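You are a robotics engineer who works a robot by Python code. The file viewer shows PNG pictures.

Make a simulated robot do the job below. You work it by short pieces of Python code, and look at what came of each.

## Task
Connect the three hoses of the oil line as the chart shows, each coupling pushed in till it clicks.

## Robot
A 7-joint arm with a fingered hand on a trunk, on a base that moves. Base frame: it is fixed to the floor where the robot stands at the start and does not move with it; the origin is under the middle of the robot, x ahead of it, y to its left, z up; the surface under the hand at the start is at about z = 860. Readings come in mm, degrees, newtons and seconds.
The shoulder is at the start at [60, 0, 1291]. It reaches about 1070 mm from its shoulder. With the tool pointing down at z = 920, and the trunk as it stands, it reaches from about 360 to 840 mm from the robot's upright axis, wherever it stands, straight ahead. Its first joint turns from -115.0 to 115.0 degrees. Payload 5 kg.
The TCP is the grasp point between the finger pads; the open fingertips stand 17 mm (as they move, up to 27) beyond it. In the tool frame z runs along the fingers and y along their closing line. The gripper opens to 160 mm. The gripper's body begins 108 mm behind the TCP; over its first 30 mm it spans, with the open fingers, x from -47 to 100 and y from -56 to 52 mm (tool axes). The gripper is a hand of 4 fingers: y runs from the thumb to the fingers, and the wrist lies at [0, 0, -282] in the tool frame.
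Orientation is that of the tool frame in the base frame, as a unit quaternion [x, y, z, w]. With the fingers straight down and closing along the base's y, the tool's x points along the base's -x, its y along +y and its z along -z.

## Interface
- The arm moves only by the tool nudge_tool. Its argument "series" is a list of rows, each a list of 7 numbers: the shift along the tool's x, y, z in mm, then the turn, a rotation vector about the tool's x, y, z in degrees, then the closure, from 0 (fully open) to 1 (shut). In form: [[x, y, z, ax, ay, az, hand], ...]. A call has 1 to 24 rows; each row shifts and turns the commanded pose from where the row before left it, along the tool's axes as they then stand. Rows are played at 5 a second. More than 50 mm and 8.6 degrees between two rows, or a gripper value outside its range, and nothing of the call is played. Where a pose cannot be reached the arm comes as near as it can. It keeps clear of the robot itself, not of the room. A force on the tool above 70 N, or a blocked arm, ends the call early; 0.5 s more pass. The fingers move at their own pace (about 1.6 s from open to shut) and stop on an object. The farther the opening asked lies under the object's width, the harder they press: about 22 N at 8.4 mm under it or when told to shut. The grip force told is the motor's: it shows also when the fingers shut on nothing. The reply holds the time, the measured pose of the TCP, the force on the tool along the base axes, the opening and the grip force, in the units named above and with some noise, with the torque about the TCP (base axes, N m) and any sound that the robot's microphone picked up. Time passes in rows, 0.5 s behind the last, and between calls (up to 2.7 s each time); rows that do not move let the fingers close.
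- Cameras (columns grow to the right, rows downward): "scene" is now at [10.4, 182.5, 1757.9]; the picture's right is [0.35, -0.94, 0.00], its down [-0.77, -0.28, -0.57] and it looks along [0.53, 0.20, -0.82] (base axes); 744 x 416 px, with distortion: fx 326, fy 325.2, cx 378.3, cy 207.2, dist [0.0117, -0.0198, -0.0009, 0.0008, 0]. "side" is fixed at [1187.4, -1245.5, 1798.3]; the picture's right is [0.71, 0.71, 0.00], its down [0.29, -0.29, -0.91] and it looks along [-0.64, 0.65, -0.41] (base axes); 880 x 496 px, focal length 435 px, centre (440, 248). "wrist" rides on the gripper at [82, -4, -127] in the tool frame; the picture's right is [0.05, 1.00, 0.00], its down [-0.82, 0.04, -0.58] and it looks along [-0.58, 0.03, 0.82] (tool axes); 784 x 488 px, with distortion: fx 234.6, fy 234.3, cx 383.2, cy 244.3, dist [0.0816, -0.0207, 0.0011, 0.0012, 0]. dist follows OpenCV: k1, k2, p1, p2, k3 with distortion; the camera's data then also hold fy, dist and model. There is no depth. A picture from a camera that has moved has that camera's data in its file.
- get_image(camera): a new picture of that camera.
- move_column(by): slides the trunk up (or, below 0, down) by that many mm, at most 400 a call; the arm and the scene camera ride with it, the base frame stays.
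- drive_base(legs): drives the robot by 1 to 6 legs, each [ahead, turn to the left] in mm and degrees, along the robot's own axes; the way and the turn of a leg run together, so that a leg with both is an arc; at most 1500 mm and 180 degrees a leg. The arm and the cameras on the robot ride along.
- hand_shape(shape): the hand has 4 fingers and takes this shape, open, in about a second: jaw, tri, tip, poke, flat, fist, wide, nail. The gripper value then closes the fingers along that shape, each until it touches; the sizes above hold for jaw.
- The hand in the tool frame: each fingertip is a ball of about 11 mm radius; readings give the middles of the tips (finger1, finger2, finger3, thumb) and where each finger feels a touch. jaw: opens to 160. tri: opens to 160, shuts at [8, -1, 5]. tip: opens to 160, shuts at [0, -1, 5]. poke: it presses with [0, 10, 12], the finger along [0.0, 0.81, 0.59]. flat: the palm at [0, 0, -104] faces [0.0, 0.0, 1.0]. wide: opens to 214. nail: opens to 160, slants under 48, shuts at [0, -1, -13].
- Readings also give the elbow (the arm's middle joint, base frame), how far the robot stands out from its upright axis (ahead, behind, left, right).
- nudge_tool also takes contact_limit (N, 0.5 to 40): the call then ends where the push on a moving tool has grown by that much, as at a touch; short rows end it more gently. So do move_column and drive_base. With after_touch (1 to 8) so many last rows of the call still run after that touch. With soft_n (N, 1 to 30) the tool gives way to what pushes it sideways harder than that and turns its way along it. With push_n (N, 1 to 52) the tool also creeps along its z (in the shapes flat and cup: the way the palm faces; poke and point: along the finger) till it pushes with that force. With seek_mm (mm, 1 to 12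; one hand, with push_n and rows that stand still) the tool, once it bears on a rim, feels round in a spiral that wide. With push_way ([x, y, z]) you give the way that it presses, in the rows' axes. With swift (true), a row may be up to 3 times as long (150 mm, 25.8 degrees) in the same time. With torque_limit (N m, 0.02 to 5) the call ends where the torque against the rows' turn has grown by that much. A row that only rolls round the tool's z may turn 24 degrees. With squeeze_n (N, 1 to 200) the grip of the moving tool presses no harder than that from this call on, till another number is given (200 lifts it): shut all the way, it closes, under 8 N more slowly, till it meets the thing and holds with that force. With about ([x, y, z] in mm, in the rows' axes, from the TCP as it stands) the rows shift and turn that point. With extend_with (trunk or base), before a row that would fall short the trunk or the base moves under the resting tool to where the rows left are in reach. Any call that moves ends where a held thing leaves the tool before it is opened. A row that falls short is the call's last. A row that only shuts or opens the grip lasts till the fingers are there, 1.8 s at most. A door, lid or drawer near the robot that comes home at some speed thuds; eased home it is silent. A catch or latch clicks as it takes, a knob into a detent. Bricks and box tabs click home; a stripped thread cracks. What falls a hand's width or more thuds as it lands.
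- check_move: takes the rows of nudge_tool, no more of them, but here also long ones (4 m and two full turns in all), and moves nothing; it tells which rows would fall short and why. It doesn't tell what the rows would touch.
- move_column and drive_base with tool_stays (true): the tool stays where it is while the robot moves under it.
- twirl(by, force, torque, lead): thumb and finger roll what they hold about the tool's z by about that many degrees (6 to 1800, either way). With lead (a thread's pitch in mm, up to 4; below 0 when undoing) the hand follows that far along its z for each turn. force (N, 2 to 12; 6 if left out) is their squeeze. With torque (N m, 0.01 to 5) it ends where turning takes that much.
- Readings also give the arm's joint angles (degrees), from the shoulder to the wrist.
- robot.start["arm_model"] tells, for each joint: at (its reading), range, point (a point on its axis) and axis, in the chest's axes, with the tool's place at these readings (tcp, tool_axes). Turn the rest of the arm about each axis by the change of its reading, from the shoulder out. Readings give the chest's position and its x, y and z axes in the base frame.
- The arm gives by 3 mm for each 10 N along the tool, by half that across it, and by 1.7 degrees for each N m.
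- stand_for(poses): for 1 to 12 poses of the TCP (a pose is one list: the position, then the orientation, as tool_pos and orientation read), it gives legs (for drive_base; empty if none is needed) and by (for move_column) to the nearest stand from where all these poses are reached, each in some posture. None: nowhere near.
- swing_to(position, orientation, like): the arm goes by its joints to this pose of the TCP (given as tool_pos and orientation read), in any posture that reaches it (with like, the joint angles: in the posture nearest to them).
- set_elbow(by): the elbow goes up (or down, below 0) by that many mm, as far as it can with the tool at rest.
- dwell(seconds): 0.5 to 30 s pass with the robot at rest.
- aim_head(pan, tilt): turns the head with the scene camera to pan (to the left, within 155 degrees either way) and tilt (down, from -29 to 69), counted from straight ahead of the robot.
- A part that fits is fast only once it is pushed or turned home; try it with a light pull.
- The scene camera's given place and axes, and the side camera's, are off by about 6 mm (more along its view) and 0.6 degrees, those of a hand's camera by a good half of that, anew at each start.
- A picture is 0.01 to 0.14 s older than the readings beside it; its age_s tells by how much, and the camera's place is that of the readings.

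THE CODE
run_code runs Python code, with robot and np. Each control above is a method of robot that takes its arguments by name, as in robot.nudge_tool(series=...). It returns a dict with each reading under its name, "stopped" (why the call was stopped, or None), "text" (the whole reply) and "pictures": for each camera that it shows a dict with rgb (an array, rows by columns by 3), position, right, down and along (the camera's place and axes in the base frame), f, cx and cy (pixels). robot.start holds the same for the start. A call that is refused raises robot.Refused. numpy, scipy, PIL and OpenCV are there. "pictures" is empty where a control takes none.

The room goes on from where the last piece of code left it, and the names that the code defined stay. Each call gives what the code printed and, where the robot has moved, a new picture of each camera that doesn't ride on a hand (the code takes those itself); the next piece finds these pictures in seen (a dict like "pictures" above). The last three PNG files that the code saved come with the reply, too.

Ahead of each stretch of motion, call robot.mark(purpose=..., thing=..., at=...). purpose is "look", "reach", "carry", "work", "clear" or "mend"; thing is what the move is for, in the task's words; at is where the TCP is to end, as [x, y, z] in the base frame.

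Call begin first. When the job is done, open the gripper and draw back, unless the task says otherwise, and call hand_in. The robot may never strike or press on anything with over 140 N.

Request:
begin()

```text
The code runs in /workdir/runs/start0.
t: 0.0
tool_pos: [513.5, -180.9, 1303.2]
orientation: [-0.001, 1.0, 0.0, 0.0]
contact_force: [-1.1, 0.9, 0.4]
wrist_torque: [-0.02, 0.01, -0.01]
width: 159.9
grip_force: 0.0
shape: jaw
fingertips: [[30.1, 89.9, 7.5], [-0.2, 89.6, 6.5], [-30.3, 90.1, 7.1], [-0.3, -91.7, 4.3]]
joint angles: [16.8, 9.4, -5.5, 98.3, -24.1, 86.0, -137.5]
elbow: [154.3, -32.8, 1663.8]
trunk travel left (down, up): [-900.0, 90.0]
robot x, y, heading: [-3.7, 0.7, -0.0]
stands out: [581.0, 302.0, 345.0, 345.0]
chest position: [-0.3, -0.4, 1290.1]
chest axes: [[1.0, 0.0, 0.0], [0.0, 1.0, 0.0], [0.0, 0.0, 1.0]]
head pan, tilt: [20.2, 55.5]
at 0 s; pictures: scene, side
```

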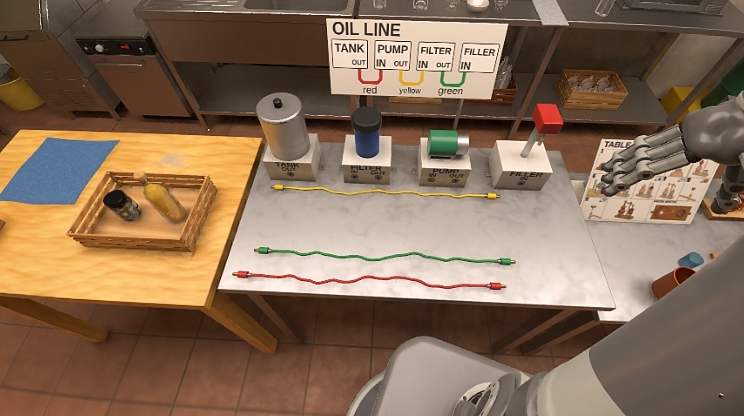

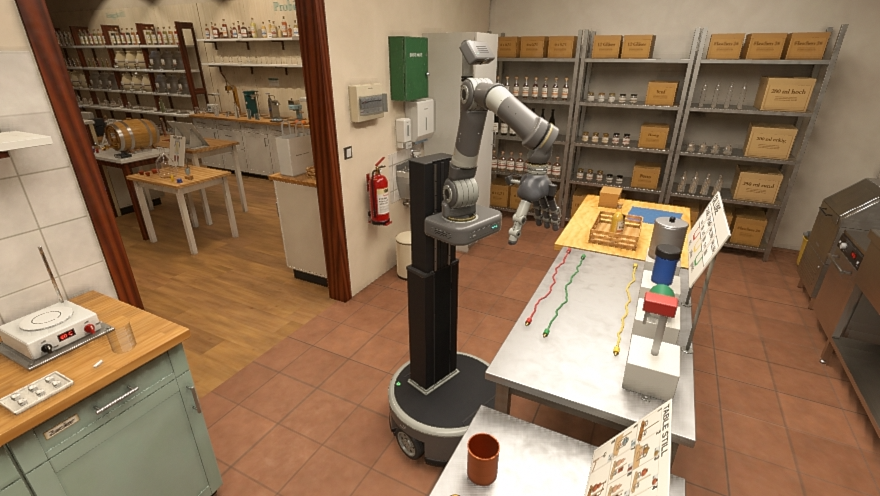

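```python
import cv2, json
from PIL import Image
print(robot.start.keys())
for k,v in robot.start.items():
    if k not in('pictures','text'): print(k, v)
for c,p in robot.start['pictures'].items():
    print(c,{k:(v if k!='rgb' else v.shape) for k,v in p.items()})
def save(img,name,crop=None,s=1):
    a=img
    if crop: x0,y0,x1,y1=crop; a=a[y0:y1,x0:x1]
    if s!=1: a=cv2.resize(a,None,fx=s,fy=s,interpolation=cv2.INTER_CUBIC)
    Image.fromarray(a).save(name)
sc=robot.start['pictures']['scene']
save(sc['rgb'],'a.png',(220,0,620,320),4)
sd=robot.start['pictures']['side']
save(sd['rgb'],'b.png',(480,170,760,440),4)
w=robot.get_image(camera='wrist')
print(w.keys())
wp=w['pictures']['wrist']
print({k:(v if k!='rgb' else v.shape) for k,v in wp.items()})
save(wp['rgb'],'c.png',None,2)
```

```text
dict_keys(['stopped', 'text', 't', 'tool_pos', 'orientation', 'contact_force', 'wrist_torque', 'width', 'grip_force', 'shape', 'fingertips', 'joint angles', 'elbow', 'trunk travel left (down, up)', 'robot x, y, heading', 'stands out', 'chest position', 'chest axes', 'head pan, tilt', 'pictures', 'arm_model'])
stopped None
t 0.0
tool_pos [513.5, -180.9, 1303.2]
orientation [-0.001, 1.0, 0.0, 0.0]
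contact_force [-1.1, 0.9, 0.4]
wrist_torque [-0.02, 0.01, -0.01]
width 159.9
grip_force 0.0
shape jaw
fingertips [[30.1, 89.9, 7.5], [-0.2, 89.6, 6.5], [-30.3, 90.1, 7.1], [-0.3, -91.7, 4.3]]
joint angles [16.8, 9.4, -5.5, 98.3, -24.1, 86.0, -137.5]
elbow [154.3, -32.8, 1663.8]
trunk travel left (down, up) [-900.0, 90.0]
robot x, y, heading [-3.7, 0.7, -0.0]
stands out [581.0, 302.0, 345.0, 345.0]
chest position [-0.3, -0.4, 1290.1]
chest axes [[1.0, 0.0, 0.0], [0.0, 1.0, 0.0], [0.0, 0.0, 1.0]]
head pan, tilt [20.2, 55.5]
arm_model {'at': [16.79, 9.4, -5.49, 98.26, -24.05, 85.98, -137.48], 'range': [[-112.0, 112.0], [-18.0, 155.0], [-147.0, 147.0], [2.0, 147.0], [-164.0, 164.0], [-164.0, 164.0], [-172.0, 172.0]], 'point': [[60.0, 0.0, -99.9], [59.9, 0.0, 0.1], [78.1, -5.5, 114.6], [156.5, -33.1, 375.3], [278.6, -83.0, 374.9], [514.0, -180.5, 294.0], [514.0, -180.4, 224.0]], 'axis': [[0.0, 0.0, -1.0], [0.2889, 0.9574, 0.0], [0.1564, -0.0472, 0.9866], [0.3779, 0.9257, -0.0156], [0.8806, -0.3646, -0.3026], [0.6384, 0.5852, -0.5], [0.0002, 0.0001, -1.0]], 'slides': [False, False, False, False, False, False, False], 'tcp': [514.1, -180.4, 12.3], 'tool_axes': [[-1.0, 0.0001, -0.0002], [0.0001, 1.0, 0.0001], [0.0002, 0.0001, -1.0]]}
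scene {'position': array([  10.4,  182.5, 1757.9]), 'right': array([ 0.3455, -0.9384,  0.    ]), 'down': array([-0.7735, -0.2847, -0.5663]), 'along': array([ 0.5314,  0.1956, -0.8242]), 'f': 326.0, 'cx': 378.3, 'cy': 207.2, 'fy': 325.2, 'dist': array([ 0.0117, -0.0198, -0.0009,  0.0008,  0.    ]), 'model': 'radial', 'age_s': 0.032, 'rgb': (416, 744, 3)}
wrist {'position': array([ 432.9, -183.4, 1430.9]), 'right': array([-5.030e-02,  9.988e-01,  1.000e-04]), 'down': array([0.8163, 0.0411, 0.5762]), 'along': array([ 0.5754,  0.0291, -0.8173]), 'f': 234.6, 'cx': 383.2, 'cy': 244.3, 'fy': 234.3, 'dist': array([ 0.0816, -0.0207,  0.0011,  0.0012,  0.    ]), 'model': 'radial', 'age_s': 0.035, 'rgb': (488, 784, 3)}
side {'position': array([ 1187.4, -1245.5,  1798.3]), 'right': array([0.708 , 0.7062, 0.    ]), 'down': array([ 0.2894, -0.2902, -0.9121]), 'along': array([-0.6441,  0.6458, -0.4099]), 'f': 435.2, 'cx': 440.0, 'cy': 248.0, 'age_s': 0.088, 'rgb': (496, 880, 3)}
dict_keys(['stopped', 'text', 'taken', 'pictures'])
{'position': array([ 432.9, -183.4, 1430.9]), 'right': array([-5.030e-02,  9.988e-01,  1.000e-04]), 'down': array([0.8163, 0.0411, 0.5762]), 'along': array([ 0.5754,  0.0291, -0.8173]), 'f': 234.6, 'cx': 383.2, 'cy': 244.3, 'fy': 234.3, 'dist': array([ 0.0816, -0.0207,  0.0011,  0.0012,  0.    ]), 'model': 'radial', 'age_s': 0.035, 'rgb': (488, 784, 3)}
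at 0 s; pictures: a.png, b.png, c.png
```

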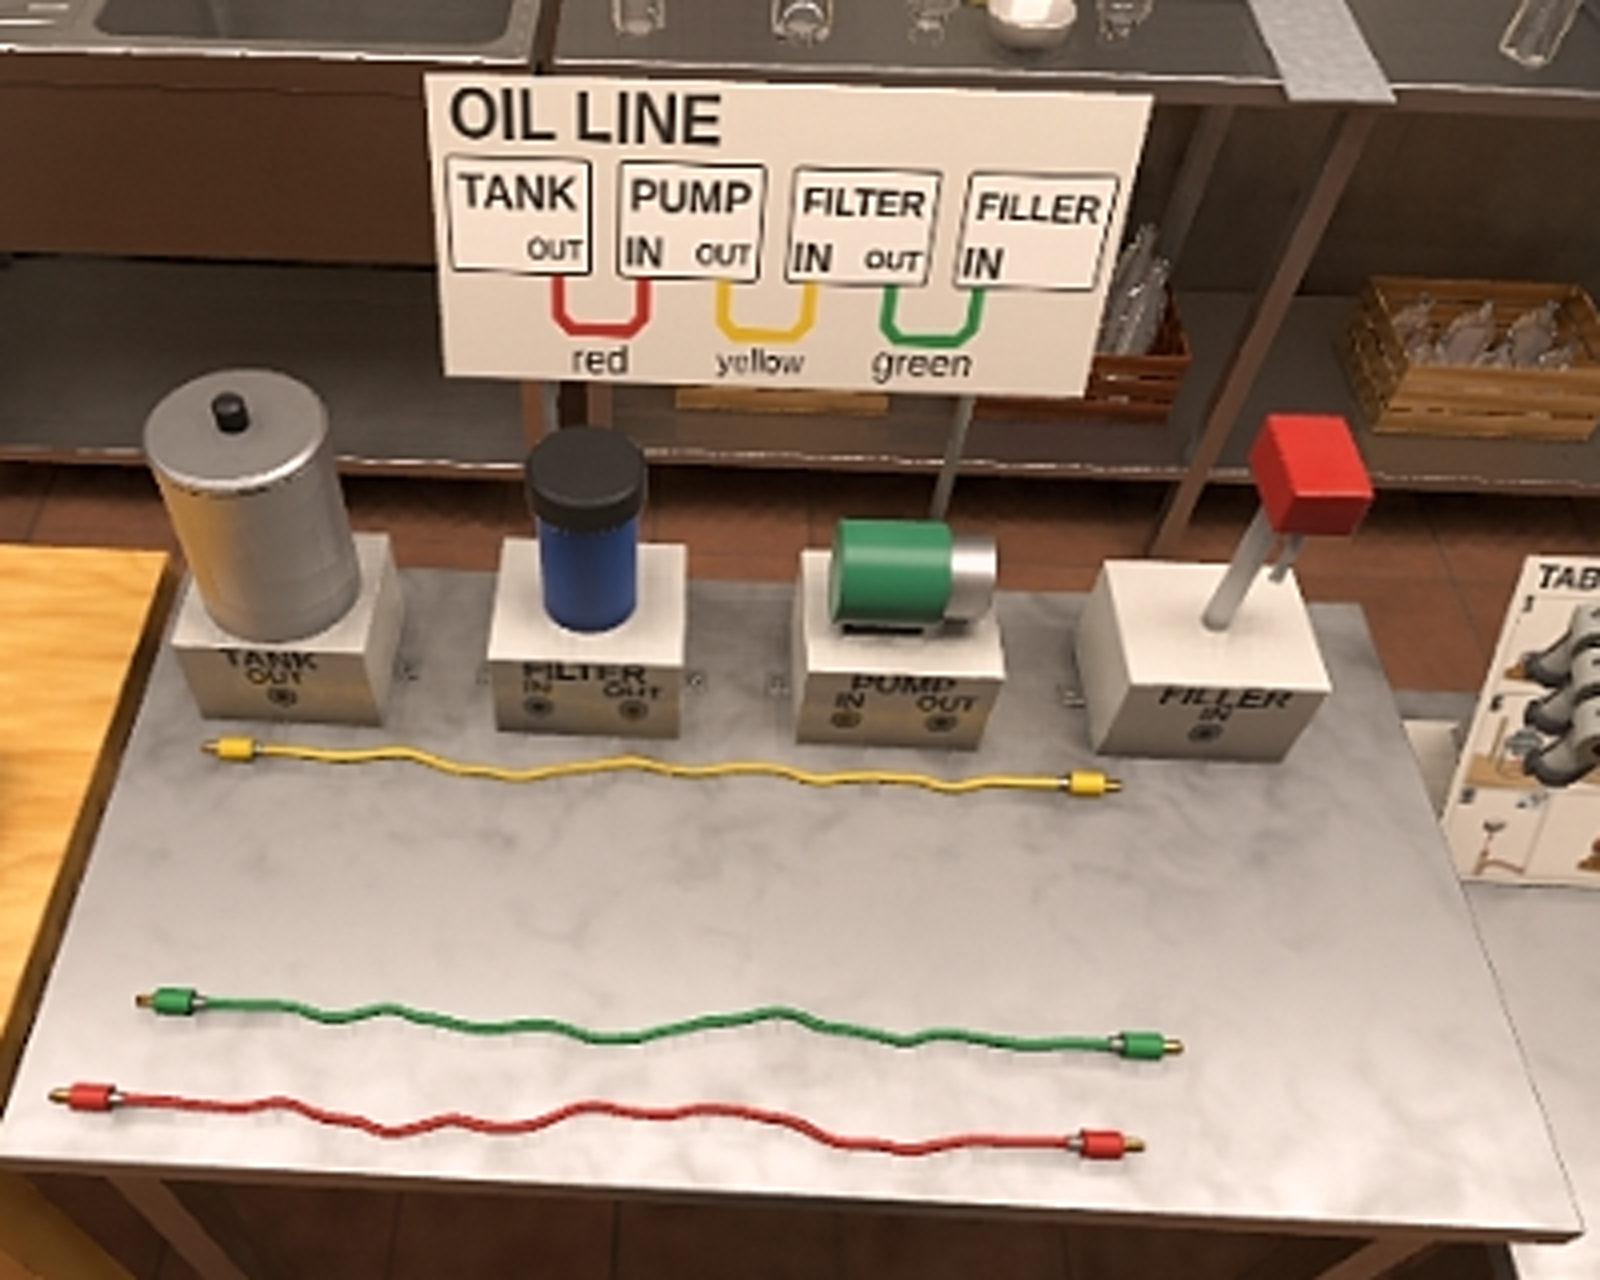

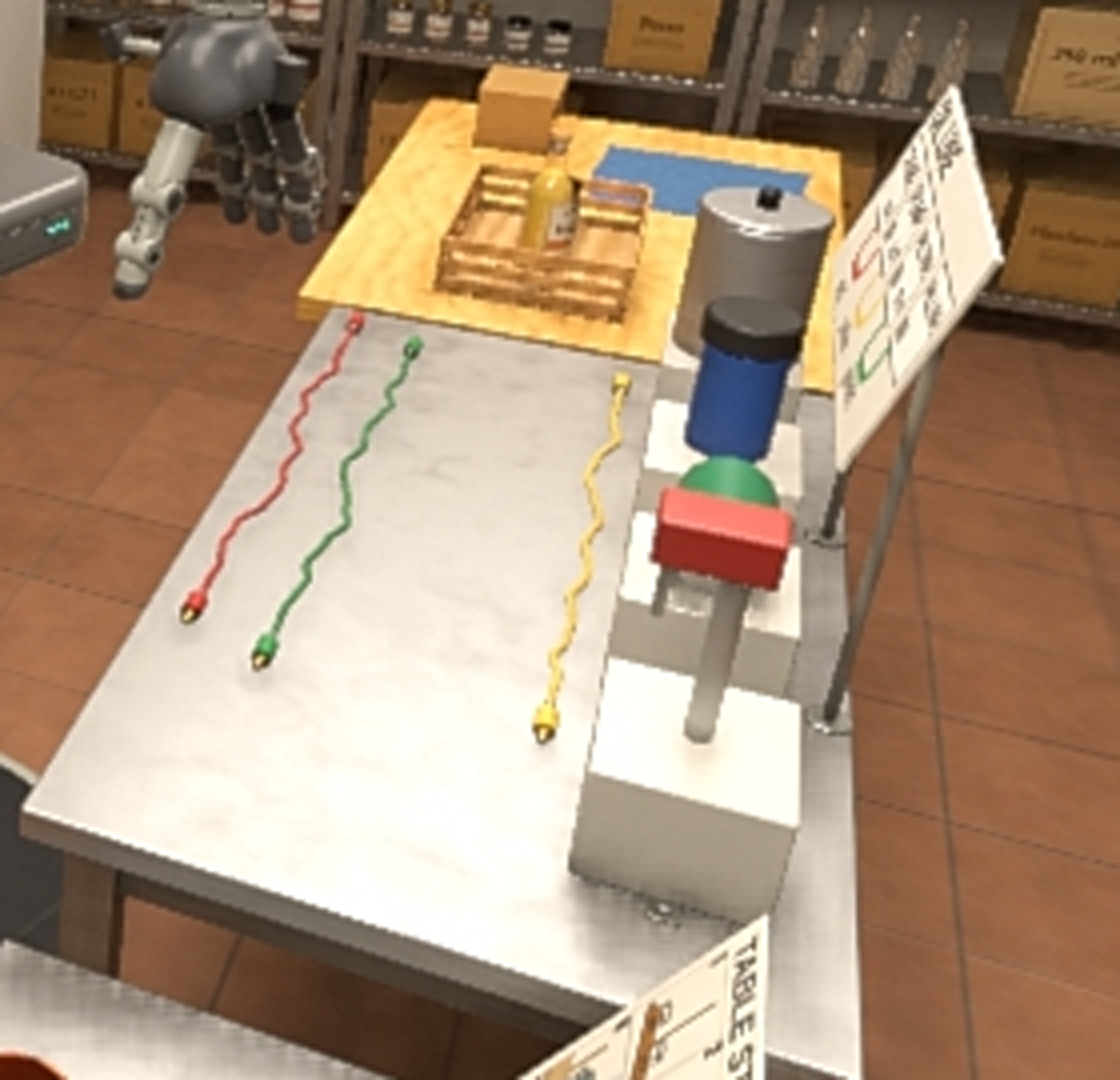

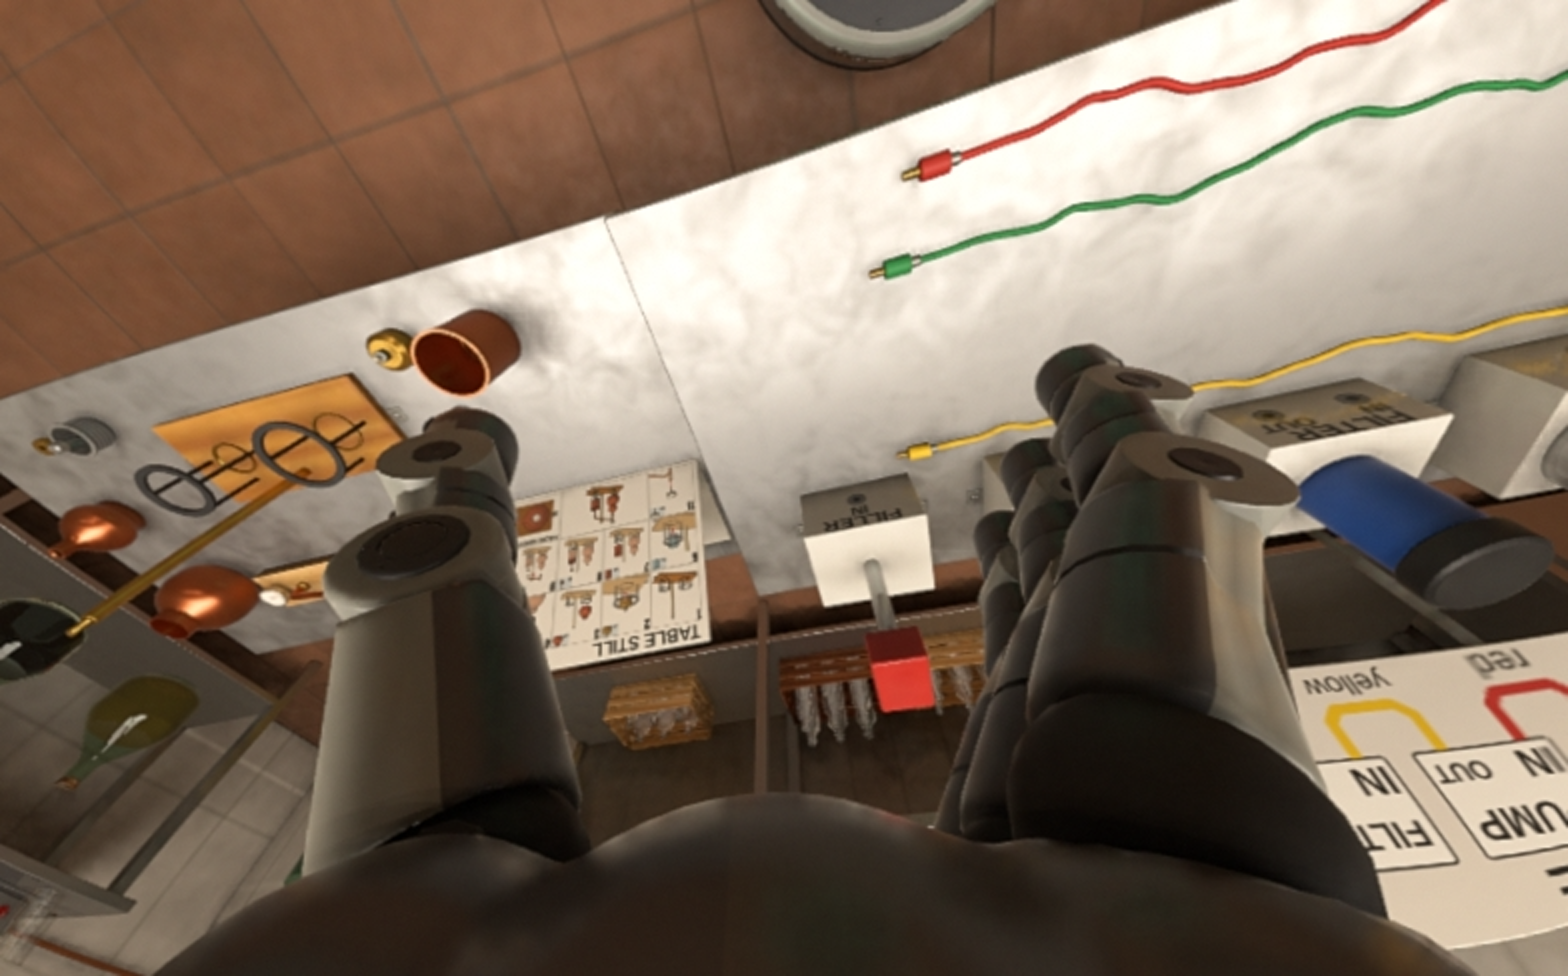

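```python
from scipy.spatial.transform import Rotation as R
from scipy.optimize import least_squares
def ray(p,u,v):
    if 'dist' in p:
        K=np.array([[p['f'],0,p['cx']],[0,p['fy'],p['cy']],[0,0,1.]])
        x,y=cv2.undistortPointsIter(np.array([[[u,v]]],float),K,np.array(p['dist'],float),None,None,(3,100,1e-10))[0,0]
    else:
        x,y=(u-p['cx'])/p['f'],(v-p['cy'])/p['f']
    d=x*np.array(p['right'])+y*np.array(p['down'])+np.array(p['along'])
    return np.array(p['position'],float),d/np.linalg.norm(d)
def proj(p,X):
    X=np.atleast_2d(X)-np.array(p['position'])
    c=np.stack([X@np.array(p['right']),X@np.array(p['down']),X@np.array(p['along'])],1)
    x,y=c[:,0]/c[:,2],c[:,1]/c[:,2]
    if 'dist' in p:
        k1,k2,p1,p2,k3=p['dist']; r2=x*x+y*y; f=1+k1*r2+k2*r2**2+k3*r2**3
        x,y=x*f+2*p1*x*y+p2*(r2+2*x*x), y*f+p1*(r2+2*y*y)+2*p2*x*y
    return np.stack([p['f']*x+p['cx'],p.get('fy',p['f'])*y+p['cy']],1).squeeze()
def onz(p,u,v,z):
    o,d=ray(p,u,v); return o+d*(z-o[2])/d[2]
def tri(obs):
    A=np.zeros((3,3));b=np.zeros(3)
    for p,u,v in obs:
        o,d=ray(p,u,v);M=np.eye(3)-np.outer(d,d);A+=M;b+=M@o
    X=np.linalg.solve(A,b)
    return X,[np.round(proj(p,X)-[u,v],1) for p,u,v in obs]
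np.set_printoptions(suppress=True,precision=2,linewidth=150)
def multi(cam,n=6):
    ims=[];
    for i in range(n):
        p=robot.get_image(camera=cam)['pictures'][cam]; ims.append(p['rgb'].astype(float))
    p=dict(p); p['rgb']=np.clip(np.mean(ims,0),0,255).astype(np.uint8); return p
def grid(p,name,crop,s,step=10):
    x0,y0,x1,y1=crop
    a=cv2.resize(p['rgb'][y0:y1,x0:x1],None,fx=s,fy=s,interpolation=cv2.INTER_CUBIC).copy()
    for x in range((x0//step+1)*step,x1,step):
        X=int((x-x0+.5)*s); cv2.line(a,(X,0),(X,8),(0,255,255),1); cv2.putText(a,str(x),(X-12,20),0,0.4,(0,255,255),1)
    for y in range((y0//step+1)*step,y1,step):
        Y=int((y-y0+.5)*s); cv2.line(a,(0,Y),(8,Y),(0,255,255),1); cv2.putText(a,str(y),(10,Y+4),0,0.4,(0,255,255),1)
    Image.fromarray(a).save(name)
sc=multi('scene');sd=multi('side');w0=multi('wrist')
def S(x,y): return (sc,220+x/4-.375,y/4-.375)
def D(x,y): return (sd,480+x/4-.375,170+y/4-.375)
def W(x,y): return (w0,x/2-.25,y/2-.25)
for n,o in dict(redR=[S(1104,1144),D(195,603),W(935,165)],greenR=[S(1143,1046),D(265,646),W(898,266)],yelR=[S(1087,784),D(546,719),W(919,451)],
   redL=[S(91,1097),D(354,323)],greenL=[S(174,1001),D(413,348)],yelL=[S(236,749),D(621,383)],
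   filler=[S(1205,733),W(855,498)],fin=[S(538,707),W(1353,398)],fout=[S(633,709),W(1269,415)],corner=[S(1584,1232),D(22,808),W(606,217)]).items():
    print(n,*tri(o))
    if len(o)==3: print('   sw',*tri([o[0],o[2]]))
grid(sc,'a.png',(255,140,405,205),10)
grid(sc,'b.png',(405,145,560,210),10)
```

```text
redR [440.89 -17.11 867.76] [array([1.6, 1.9]), array([0.7, 0.2]), array([2., 1.])]
   sw [443.21 -16.34 863.12] [array([0.9, 1.7]), array([1.4, 2.4])]
greenR [527.47 -32.4  868.77] [array([1.6, 1.6]), array([0.8, 0.3]), array([2.1, 0.5])]
   sw [531.58 -31.72 860.78] [array([0.7, 1.5]), array([1.1, 1.9])]
yelR [756.11  46.57 868.31] [array([1. , 1.4]), array([0.8, 0.2]), array([1.4, 0.6])]
   sw [763.64  48.24 859.3 ] [array([0.1, 1.2]), array([0.5, 1.3])]
redL [218.88 672.97 871.25] [array([0.9, 3.1]), array([ 1.7, -0.7])]
greenL [307.86 659.62 869.72] [array([0.8, 2.6]), array([ 1.6, -0.7])]
yelL [534.69 736.44 873.96] [array([0.7, 2. ]), array([ 1.4, -0.8])]
filler [833.59 -33.83 881.85] [array([0. , 1.2]), array([0.4, 1.4])]
fin [651.51 506.39 896.42] [array([0.1, 1.6]), array([0.9, 2.1])]
fout [676.77 429.21 896.62] [array([0.1, 1.7]), array([0.9, 2.3])]
corner [ 499.95 -344.66  852.92] [array([2.5, 1.6]), array([0.9, 0.2]), array([2.2, 0.5])]
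   sw [ 502.65 -345.76  848.23] [array([1.9, 1.4]), array([2.4, 1.7])]
at 0 s; pictures: a.png, b.png
```

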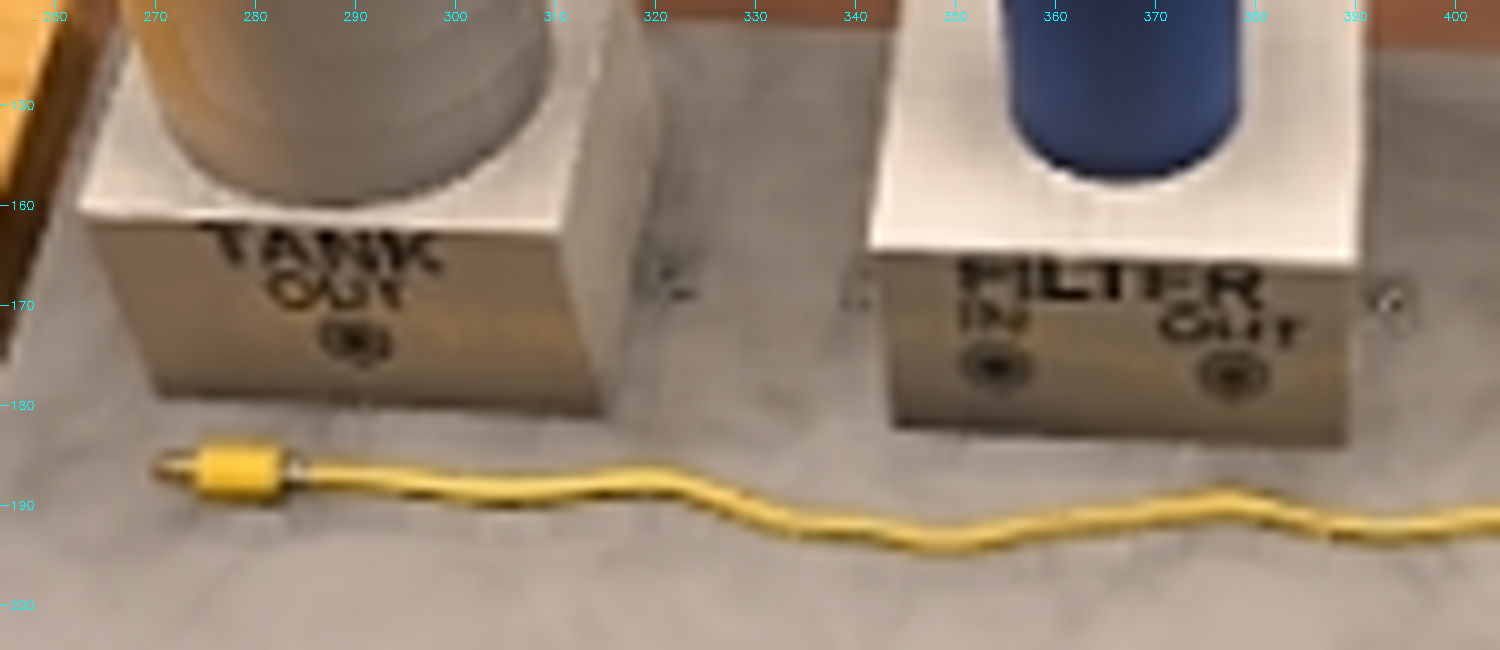

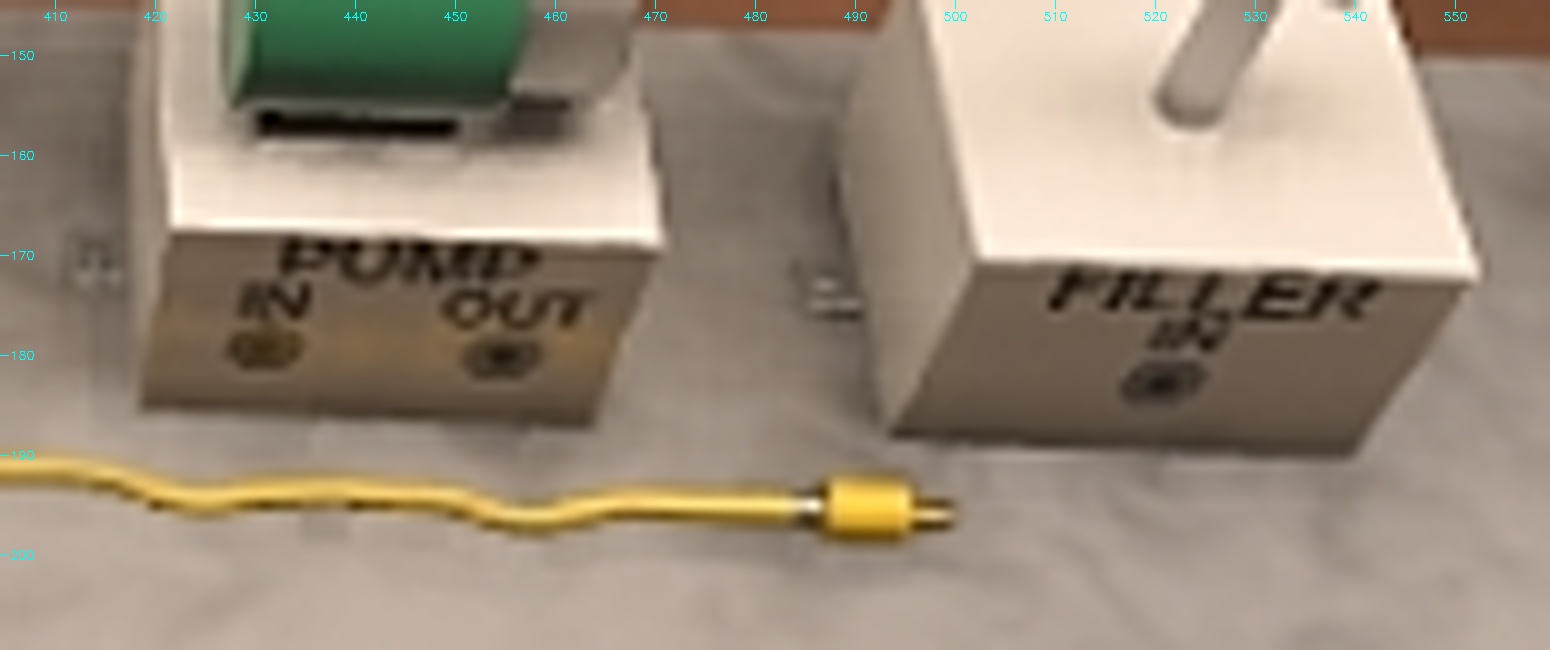

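```python
grid(w0,'a.png',(380,200,520,320),10)
grid(w0,'b.png',(590,150,784,270),8)
grid(sd,'c.png',(605,250,700,410),8)
```

```text
at 0 s; pictures: a.png, b.png, c.png
```

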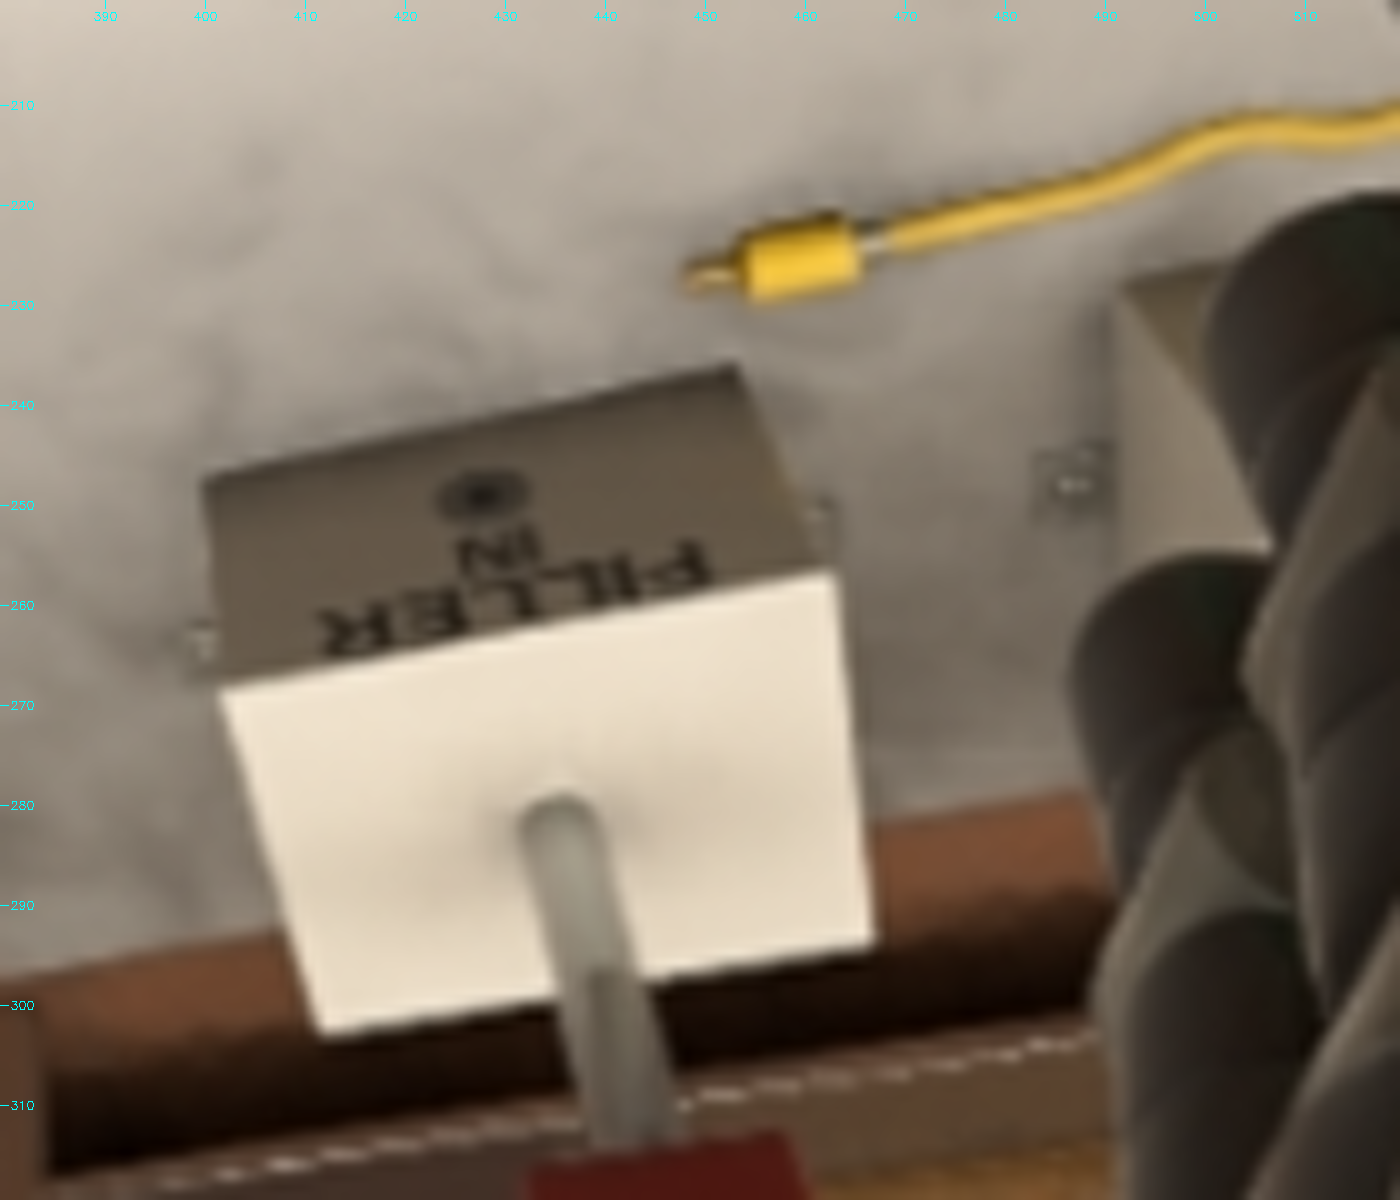

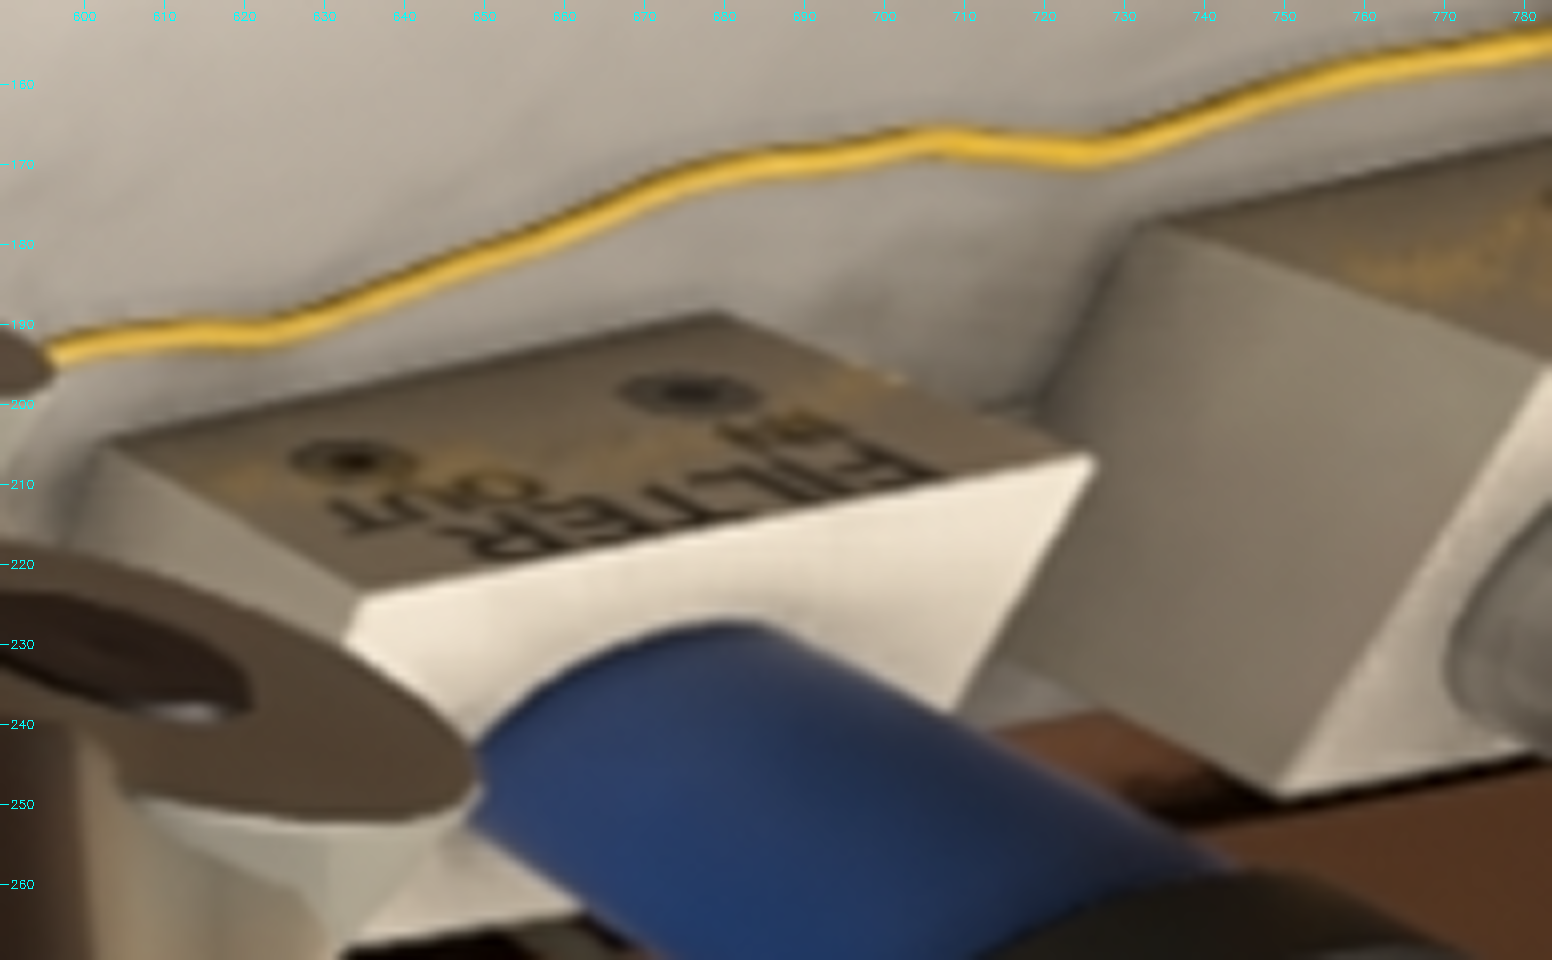

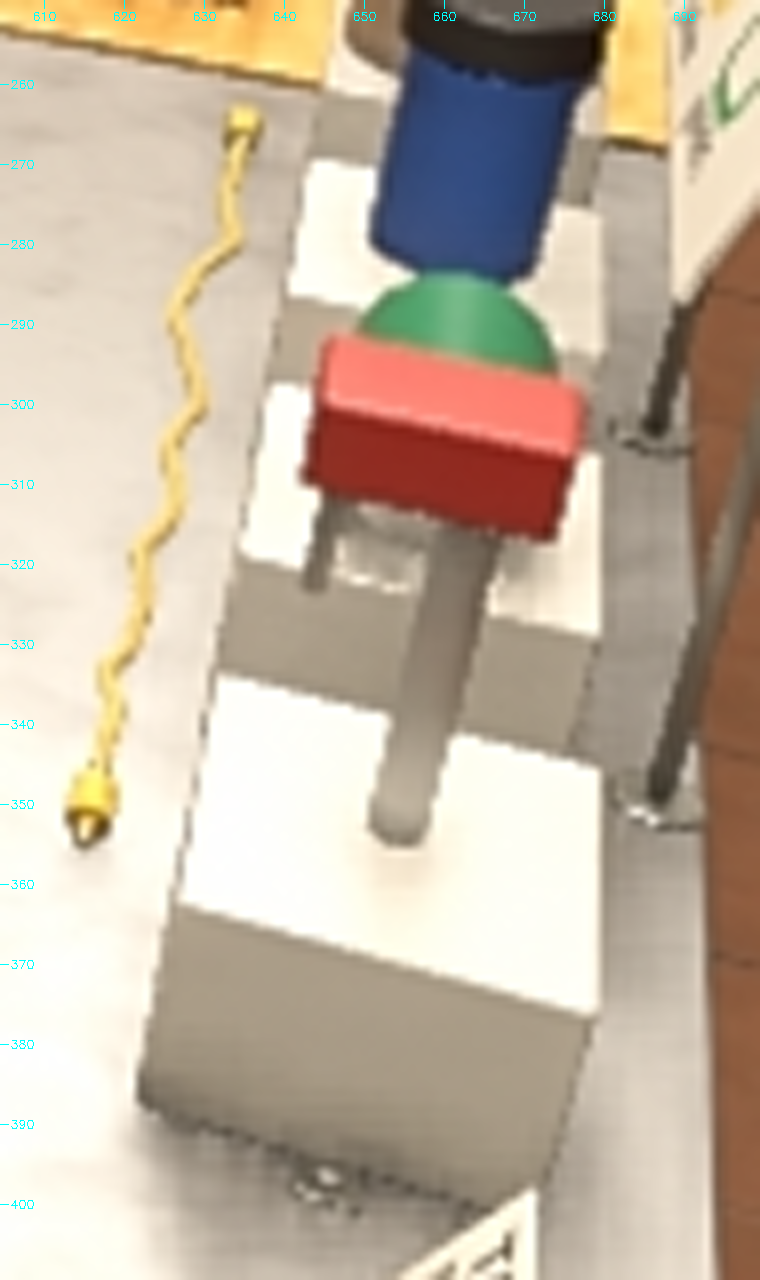

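```python
def G(p,crop,s,x,y): return (crop[0]+x/s-.5,crop[1]+y/s-.5)
A=lambda x,y:('sc',)+G(sc,(255,140),10,x,y)
B=lambda x,y:('sc',)+G(sc,(405,145),10,x,y)
WA=lambda x,y:('w',)+G(w0,(380,200),10,x,y)
WB=lambda x,y:('w',)+G(w0,(590,150),8,x,y)
DC=lambda x,y:('sd',)+G(sd,(605,250),8,x,y)
S_=lambda x,y:('sc',)+G(0,(220,0),4,x,y)
D_=lambda x,y:('sd',)+G(0,(480,170),4,x,y)
W_=lambda x,y:('w',)+G(0,(0,0),2,x,y)
# corners: (unit, side(+1 left), top, back)
cobs=[(0,1,1,0,A(80,210)),(0,-1,1,0,A(560,234)),(0,1,0,0,A(157,397)),(0,-1,0,0,A(606,416)),
(1,1,1,0,A(870,247)),(1,-1,1,0,A(1356,266)),(1,1,0,0,A(893,427)),(1,-1,0,0,A(1348,446)),
(2,1,1,0,B(172,227)),(2,-1,1,0,B(664,246)),(2,1,0,0,B(140,408)),(2,-1,0,0,B(594,428)),
(3,1,1,0,B(978,258)),(3,-1,1,0,B(1480,279)),(3,1,0,0,B(890,437)),(3,-1,0,0,B(1356,458)),
(3,-1,0,0,WA(202,482)),(3,1,0,0,WA(737,363)),(3,-1,1,0,WA(220,692)),(3,1,1,0,WA(835,570)),(3,-1,1,1,WA(320,1036)),(3,1,1,1,WA(876,943)),
(2,-1,0,0,WA(1118,286)),(1,-1,0,0,WB(102,440)),(1,1,0,0,WB(716,310)),(1,-1,1,0,WB(360,598)),(1,1,1,0,WB(1096,455)),(0,-1,0,0,WB(1140,222)),(0,-1,1,1,WB(1277,797)),
(3,-1,0,0,DC(137,1102)),(3,-1,1,0,DC(180,903)),(3,-1,1,1,DC(597,1018)),(3,1,1,0,DC(220,674)),(3,1,1,1,DC(602,768)),(2,-1,1,0,DC(240,553)),(2,-1,1,1,DC(600,637)),(2,1,1,0,DC(274,381)),(1,-1,1,0,DC(289,294)),(1,1,1,0,DC(309,158)),
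(3,1,1,1,S_(1108,560)),(1,1,1,1,S_(503,539)),(1,-1,1,1,S_(686,546)),(2,1,1,1,S_(802,551)),(0,-1,1,1,S_(388,535))]
sobs=[(0,0,A(355,341)),(1,1,A(996,366)),(1,-1,A(1234,375)),(2,1,B(263,349)),(2,-1,B(502,358)),(3,0,B(1161,385)),(3,0,WA(483,495)),(1,1,WB(690,393)),(1,-1,WB(353,460))]
pobs=dict(redR=[S_(1104,1144),D_(195,603),W_(935,165)],greenR=[S_(1143,1046),D_(265,646),W_(898,266)],yelR=[B(870,507),DC(91,797),WA(800,259)],
   redL=[S_(91,1097),D_(354,323)],greenL=[S_(174,1001),D_(413,348)],yelL=[A(240,472),DC(242,127)])
pn=list(pobs)
def adj(p,d):
    q=dict(p);Rm=R.from_rotvec(np.radians(d[3:6])).as_matrix()
    q['position']=np.array(p['position'])+d[:3]
    for k in('right','down','along'): q[k]=Rm@np.array(p[k])
    return q
def T2B(a,b,z,psi): 
    c,s=np.cos(np.radians(psi)),np.sin(np.radians(psi)); return np.array([a*c-b*s,a*s+b*c,z])
def res(x):
    psi,zT,af,wd,ht,dp,hs,ds=x[:8];bc=x[8:12];pl=x[12:24].reshape(6,2);cd=x[24:].reshape(3,6)
    C=dict(sc=adj(sc,cd[0]),sd=adj(sd,cd[1]),w=adj(w0,cd[2]));r=[]
    for u,s,t,bk,(c,U,V) in cobs: r+=list((proj(C[c],T2B(af+bk*dp,bc[u]+s*wd/2,zT+t*ht,psi))-[U,V])/.4)
    for u,s,(c,U,V) in sobs: r+=list((proj(C[c],T2B(af,bc[u]+s*ds,zT+hs,psi))-[U,V])/.3)
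    for i,n in enumerate(pn):
        for c,U,V in pobs[n]: r+=list((proj(C[c],T2B(*pl[i],zT+10,psi))-[U,V])/.4)
    r+=list((cd/np.array([[4,4,4,.4,.4,.4],[4,4,4,.4,.4,.4],[2,2,2,.25,.25,.25]])).ravel())
    return np.array(r)
x0=np.r_[17.8,860,778,150,100,120,40,40,498,242,-20,-287,414,-151,492,-192,734,-187,414,574,495,534,734,537,np.zeros(18)]
sol=least_squares(res,x0);x=sol.x
sg=np.sqrt(np.diag(np.linalg.inv(sol.jac.T@sol.jac)))
print('psi,zT,af,wd,ht,dp,hs,ds',x[:8],sg[:8]);print(x[8:12]);print(dict(zip(pn,x[12:24].reshape(6,2).round(1).tolist())));print(x[24:].reshape(3,6));print(np.sqrt(np.mean(sol.fun**2)),abs(sol.fun).max())
X0=x.copy()
```

```text
psi,zT,af,wd,ht,dp,hs,ds [ 17.94 860.35 769.26 159.05  96.05 139.12  36.8   40.37] [0.16 3.   2.72 0.67 0.57 0.66 0.54 0.35]
[ 493.36  233.    -27.48 -288.8 ]
{'redR': [412.1, -156.9], 'greenR': [489.9, -198.0], 'yelR': [731.2, -192.5], 'redL': [411.2, 566.7], 'greenL': [490.9, 526.0], 'yelL': [731.3, 531.7]}
[[-2.57 -4.29  0.58 -0.61  0.18  0.31]
 [-1.72 -1.81 -1.54  0.06 -0.01 -0.1 ]
 [ 1.07  1.52  0.24 -0.1  -0.01 -0.06]]
0.6256885942499393 2.4584684782536215
at 0 s; pictures: none, as the robot has not moved
```

```python
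AM=robot.start['arm_model']
q0=np.array(AM['at']);PT=np.array(AM['point']);AX=np.array(AM['axis']);AX/=np.linalg.norm(AX,axis=1)[:,None];RNG=np.array(AM['range'])
TA=np.array(AM['tool_axes']).T
def fk(q,full=False):
    Rm=np.eye(3);t=np.zeros(3);pts=[]
    for i in range(7):
        pts.append(Rm@PT[i]+t)
        Ri=R.from_rotvec(AX[i]*np.radians(q[i]-q0[i])).as_matrix()
        t=t+Rm@(PT[i]-Ri@PT[i]);Rm=Rm@Ri
    p=Rm@np.array(AM['tcp'])+t
    return (p,Rm@TA,pts) if full else (p,Rm@TA)
PSI=17.94;ZT=860.3;AF=769.3
def tb(a,b,z): return T2B(a,b,z,PSI)
RT=R.from_euler('z',PSI,degrees=True).as_matrix()
def bt(X): return np.array(X)@RT
def toolR(yaw,th,front=False,roll=0):
    # yaw: direction of the nipple in the table frame (0 = into the units), th: lean of the fingers toward it
    c,s=np.cos(np.radians(yaw+PSI)),np.sin(np.radians(yaw+PSI));d=np.array([c,s,0]);u=np.array([0,0,1.])
    ct,st=np.cos(np.radians(th)),np.sin(np.radians(th))
    z=st*d-ct*u;x=-(ct*d+st*u)
    if front:x=-x
    M=np.stack([x,np.cross(z,x),z],1)
    return R.from_rotvec(d*np.radians(roll)).as_matrix()@M
def ik(p,Rm,qs,base):
    bx,by,h,cz=base;Rb=R.from_euler('z',h,degrees=True).as_matrix()
    pl=Rb.T@(p-[bx,by,cz]);Rl=Rb.T@Rm
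    def f(q):
        P,M=fk(q);return np.r_[P-pl,R.from_matrix(M@Rl.T).as_rotvec()*300,(q-qs)*.01,q[2]*.01]
    s=least_squares(f,np.clip(qs,RNG[:,0]+.1,RNG[:,1]-.1),bounds=(RNG[:,0],RNG[:,1]))
    return s.x,np.linalg.norm(s.fun[:6])
PL=dict(zip(pn,X0[12:24].reshape(6,2)))
SK=dict(tank=493.4,fin=273.2,fout=192.8,pin=12.7,pout=-67.7,filler=-288.8)
def plan(base,front=False,th=30):
    seq=[('yelR','pout'),('yelL','fin'),('greenL','fout'),('greenR','filler'),('redR','pin'),('redL','tank')]
    q=q0.copy();Rc=TA.copy()
    for pl,sk in seq:
        for nm,p,M in((pl,tb(*PL[pl],ZT+12),toolR(90 if pl[-1]=='L' else -90,th,front)),(sk,tb(AF-20,SK[sk],ZT+37),toolR(0,th,front))):
            mid=toolR(0,th,front)
            q,e=ik(p+[0,0,100],mid,q,base)
            q,e=ik(p,M,q,base);print(nm,q.round(0),round(e,1))
h=50;d=130
plan((d*np.cos(np.radians(h)),d*np.sin(np.radians(h)),h,1290))
```

```text
yelR [  65.   65.   25.   88.  116.  -59. -122.] 0.0
pout [  79.   57.   31.  112.   42.  -16. -160.] 0.0
yelL [  24.   72.   30.   76.   -7.   30. -172.] 0.0
fin [   9.   51.   -2.  112.   45.  -16. -106.] 0.0
greenL [  23.   60.   34.  118.   20.   -9. -172.] 0.0
fout [  35.   51.   16.  116.   48.  -25. -123.] 0.0
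greenR [ 23.  59. -35. 130.   6. -10. -10.] 0.0
filler [ 53.  64. -29.  89. -76. -45.  -8.] 0.0
redR [ 31.  54. -23. 142.  35. -27. -32.] 0.0
pin [ 43.  49.   0. 116. -16. -18. -75.] 0.0
redL [-45.  56. -25. 122. -42. -47. -45.] 0.0
tank [-24.  62. -20.  89. -25.  14. -24.] 0.0
at 0 s; pictures: none, as the robot has not moved
```

```python
grid(sd,'a.png',(370,150,600,480),4,20)
grid(sc,'b.png',(200,270,640,416),3,20)
cd=X0[24:].reshape(3,6);scA=adj(sc,cd[0]);sdA=adj(sd,cd[1])
for uv in [(219,289),(616,308),(561,151)]: print(bt(onz(scA,*uv,ZT)))
print(tri([(scA,277.5,100.5),(sdA,672.3,217.5)]), bt(tri([(scA,277.5,100.5),(sdA,672.3,217.5)])[0]))
for uv,uv2 in [((331,94),(689,288)),((326,18),(718,192))]:
    pass
print('chart BR',bt(tri([(scA,491.5,99),(sdA,689.5,288)])[0]),'TR',bt(tri([(scA,508,24),(sdA,730,235)])[0]),'TL',bt(tri([(scA,326,18),(sdA,718,192)])[0]))
print('filler head',bt(tri([(scA,562.7,123.5),(sdA,645,299)])[0]))
```

```text
[367.13 624.34 860.3 ]
[ 366.06 -484.99  860.3 ]
[ 962.28 -491.37  860.3 ]
(array([ 647.38,  725.39, 1144.22]), [array([-0.1, -0.3]), array([-0.1,  0.1])]) [ 839.34  490.72 1144.22]
chart BR [ 901.12 -142.2  1128.49] TR [ 964.96 -139.36 1317.79] TL [ 964.38  344.02 1317.19]
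filler head [ 780.78 -313.58 1147.39]
at 0 s; pictures: a.png, b.png
```

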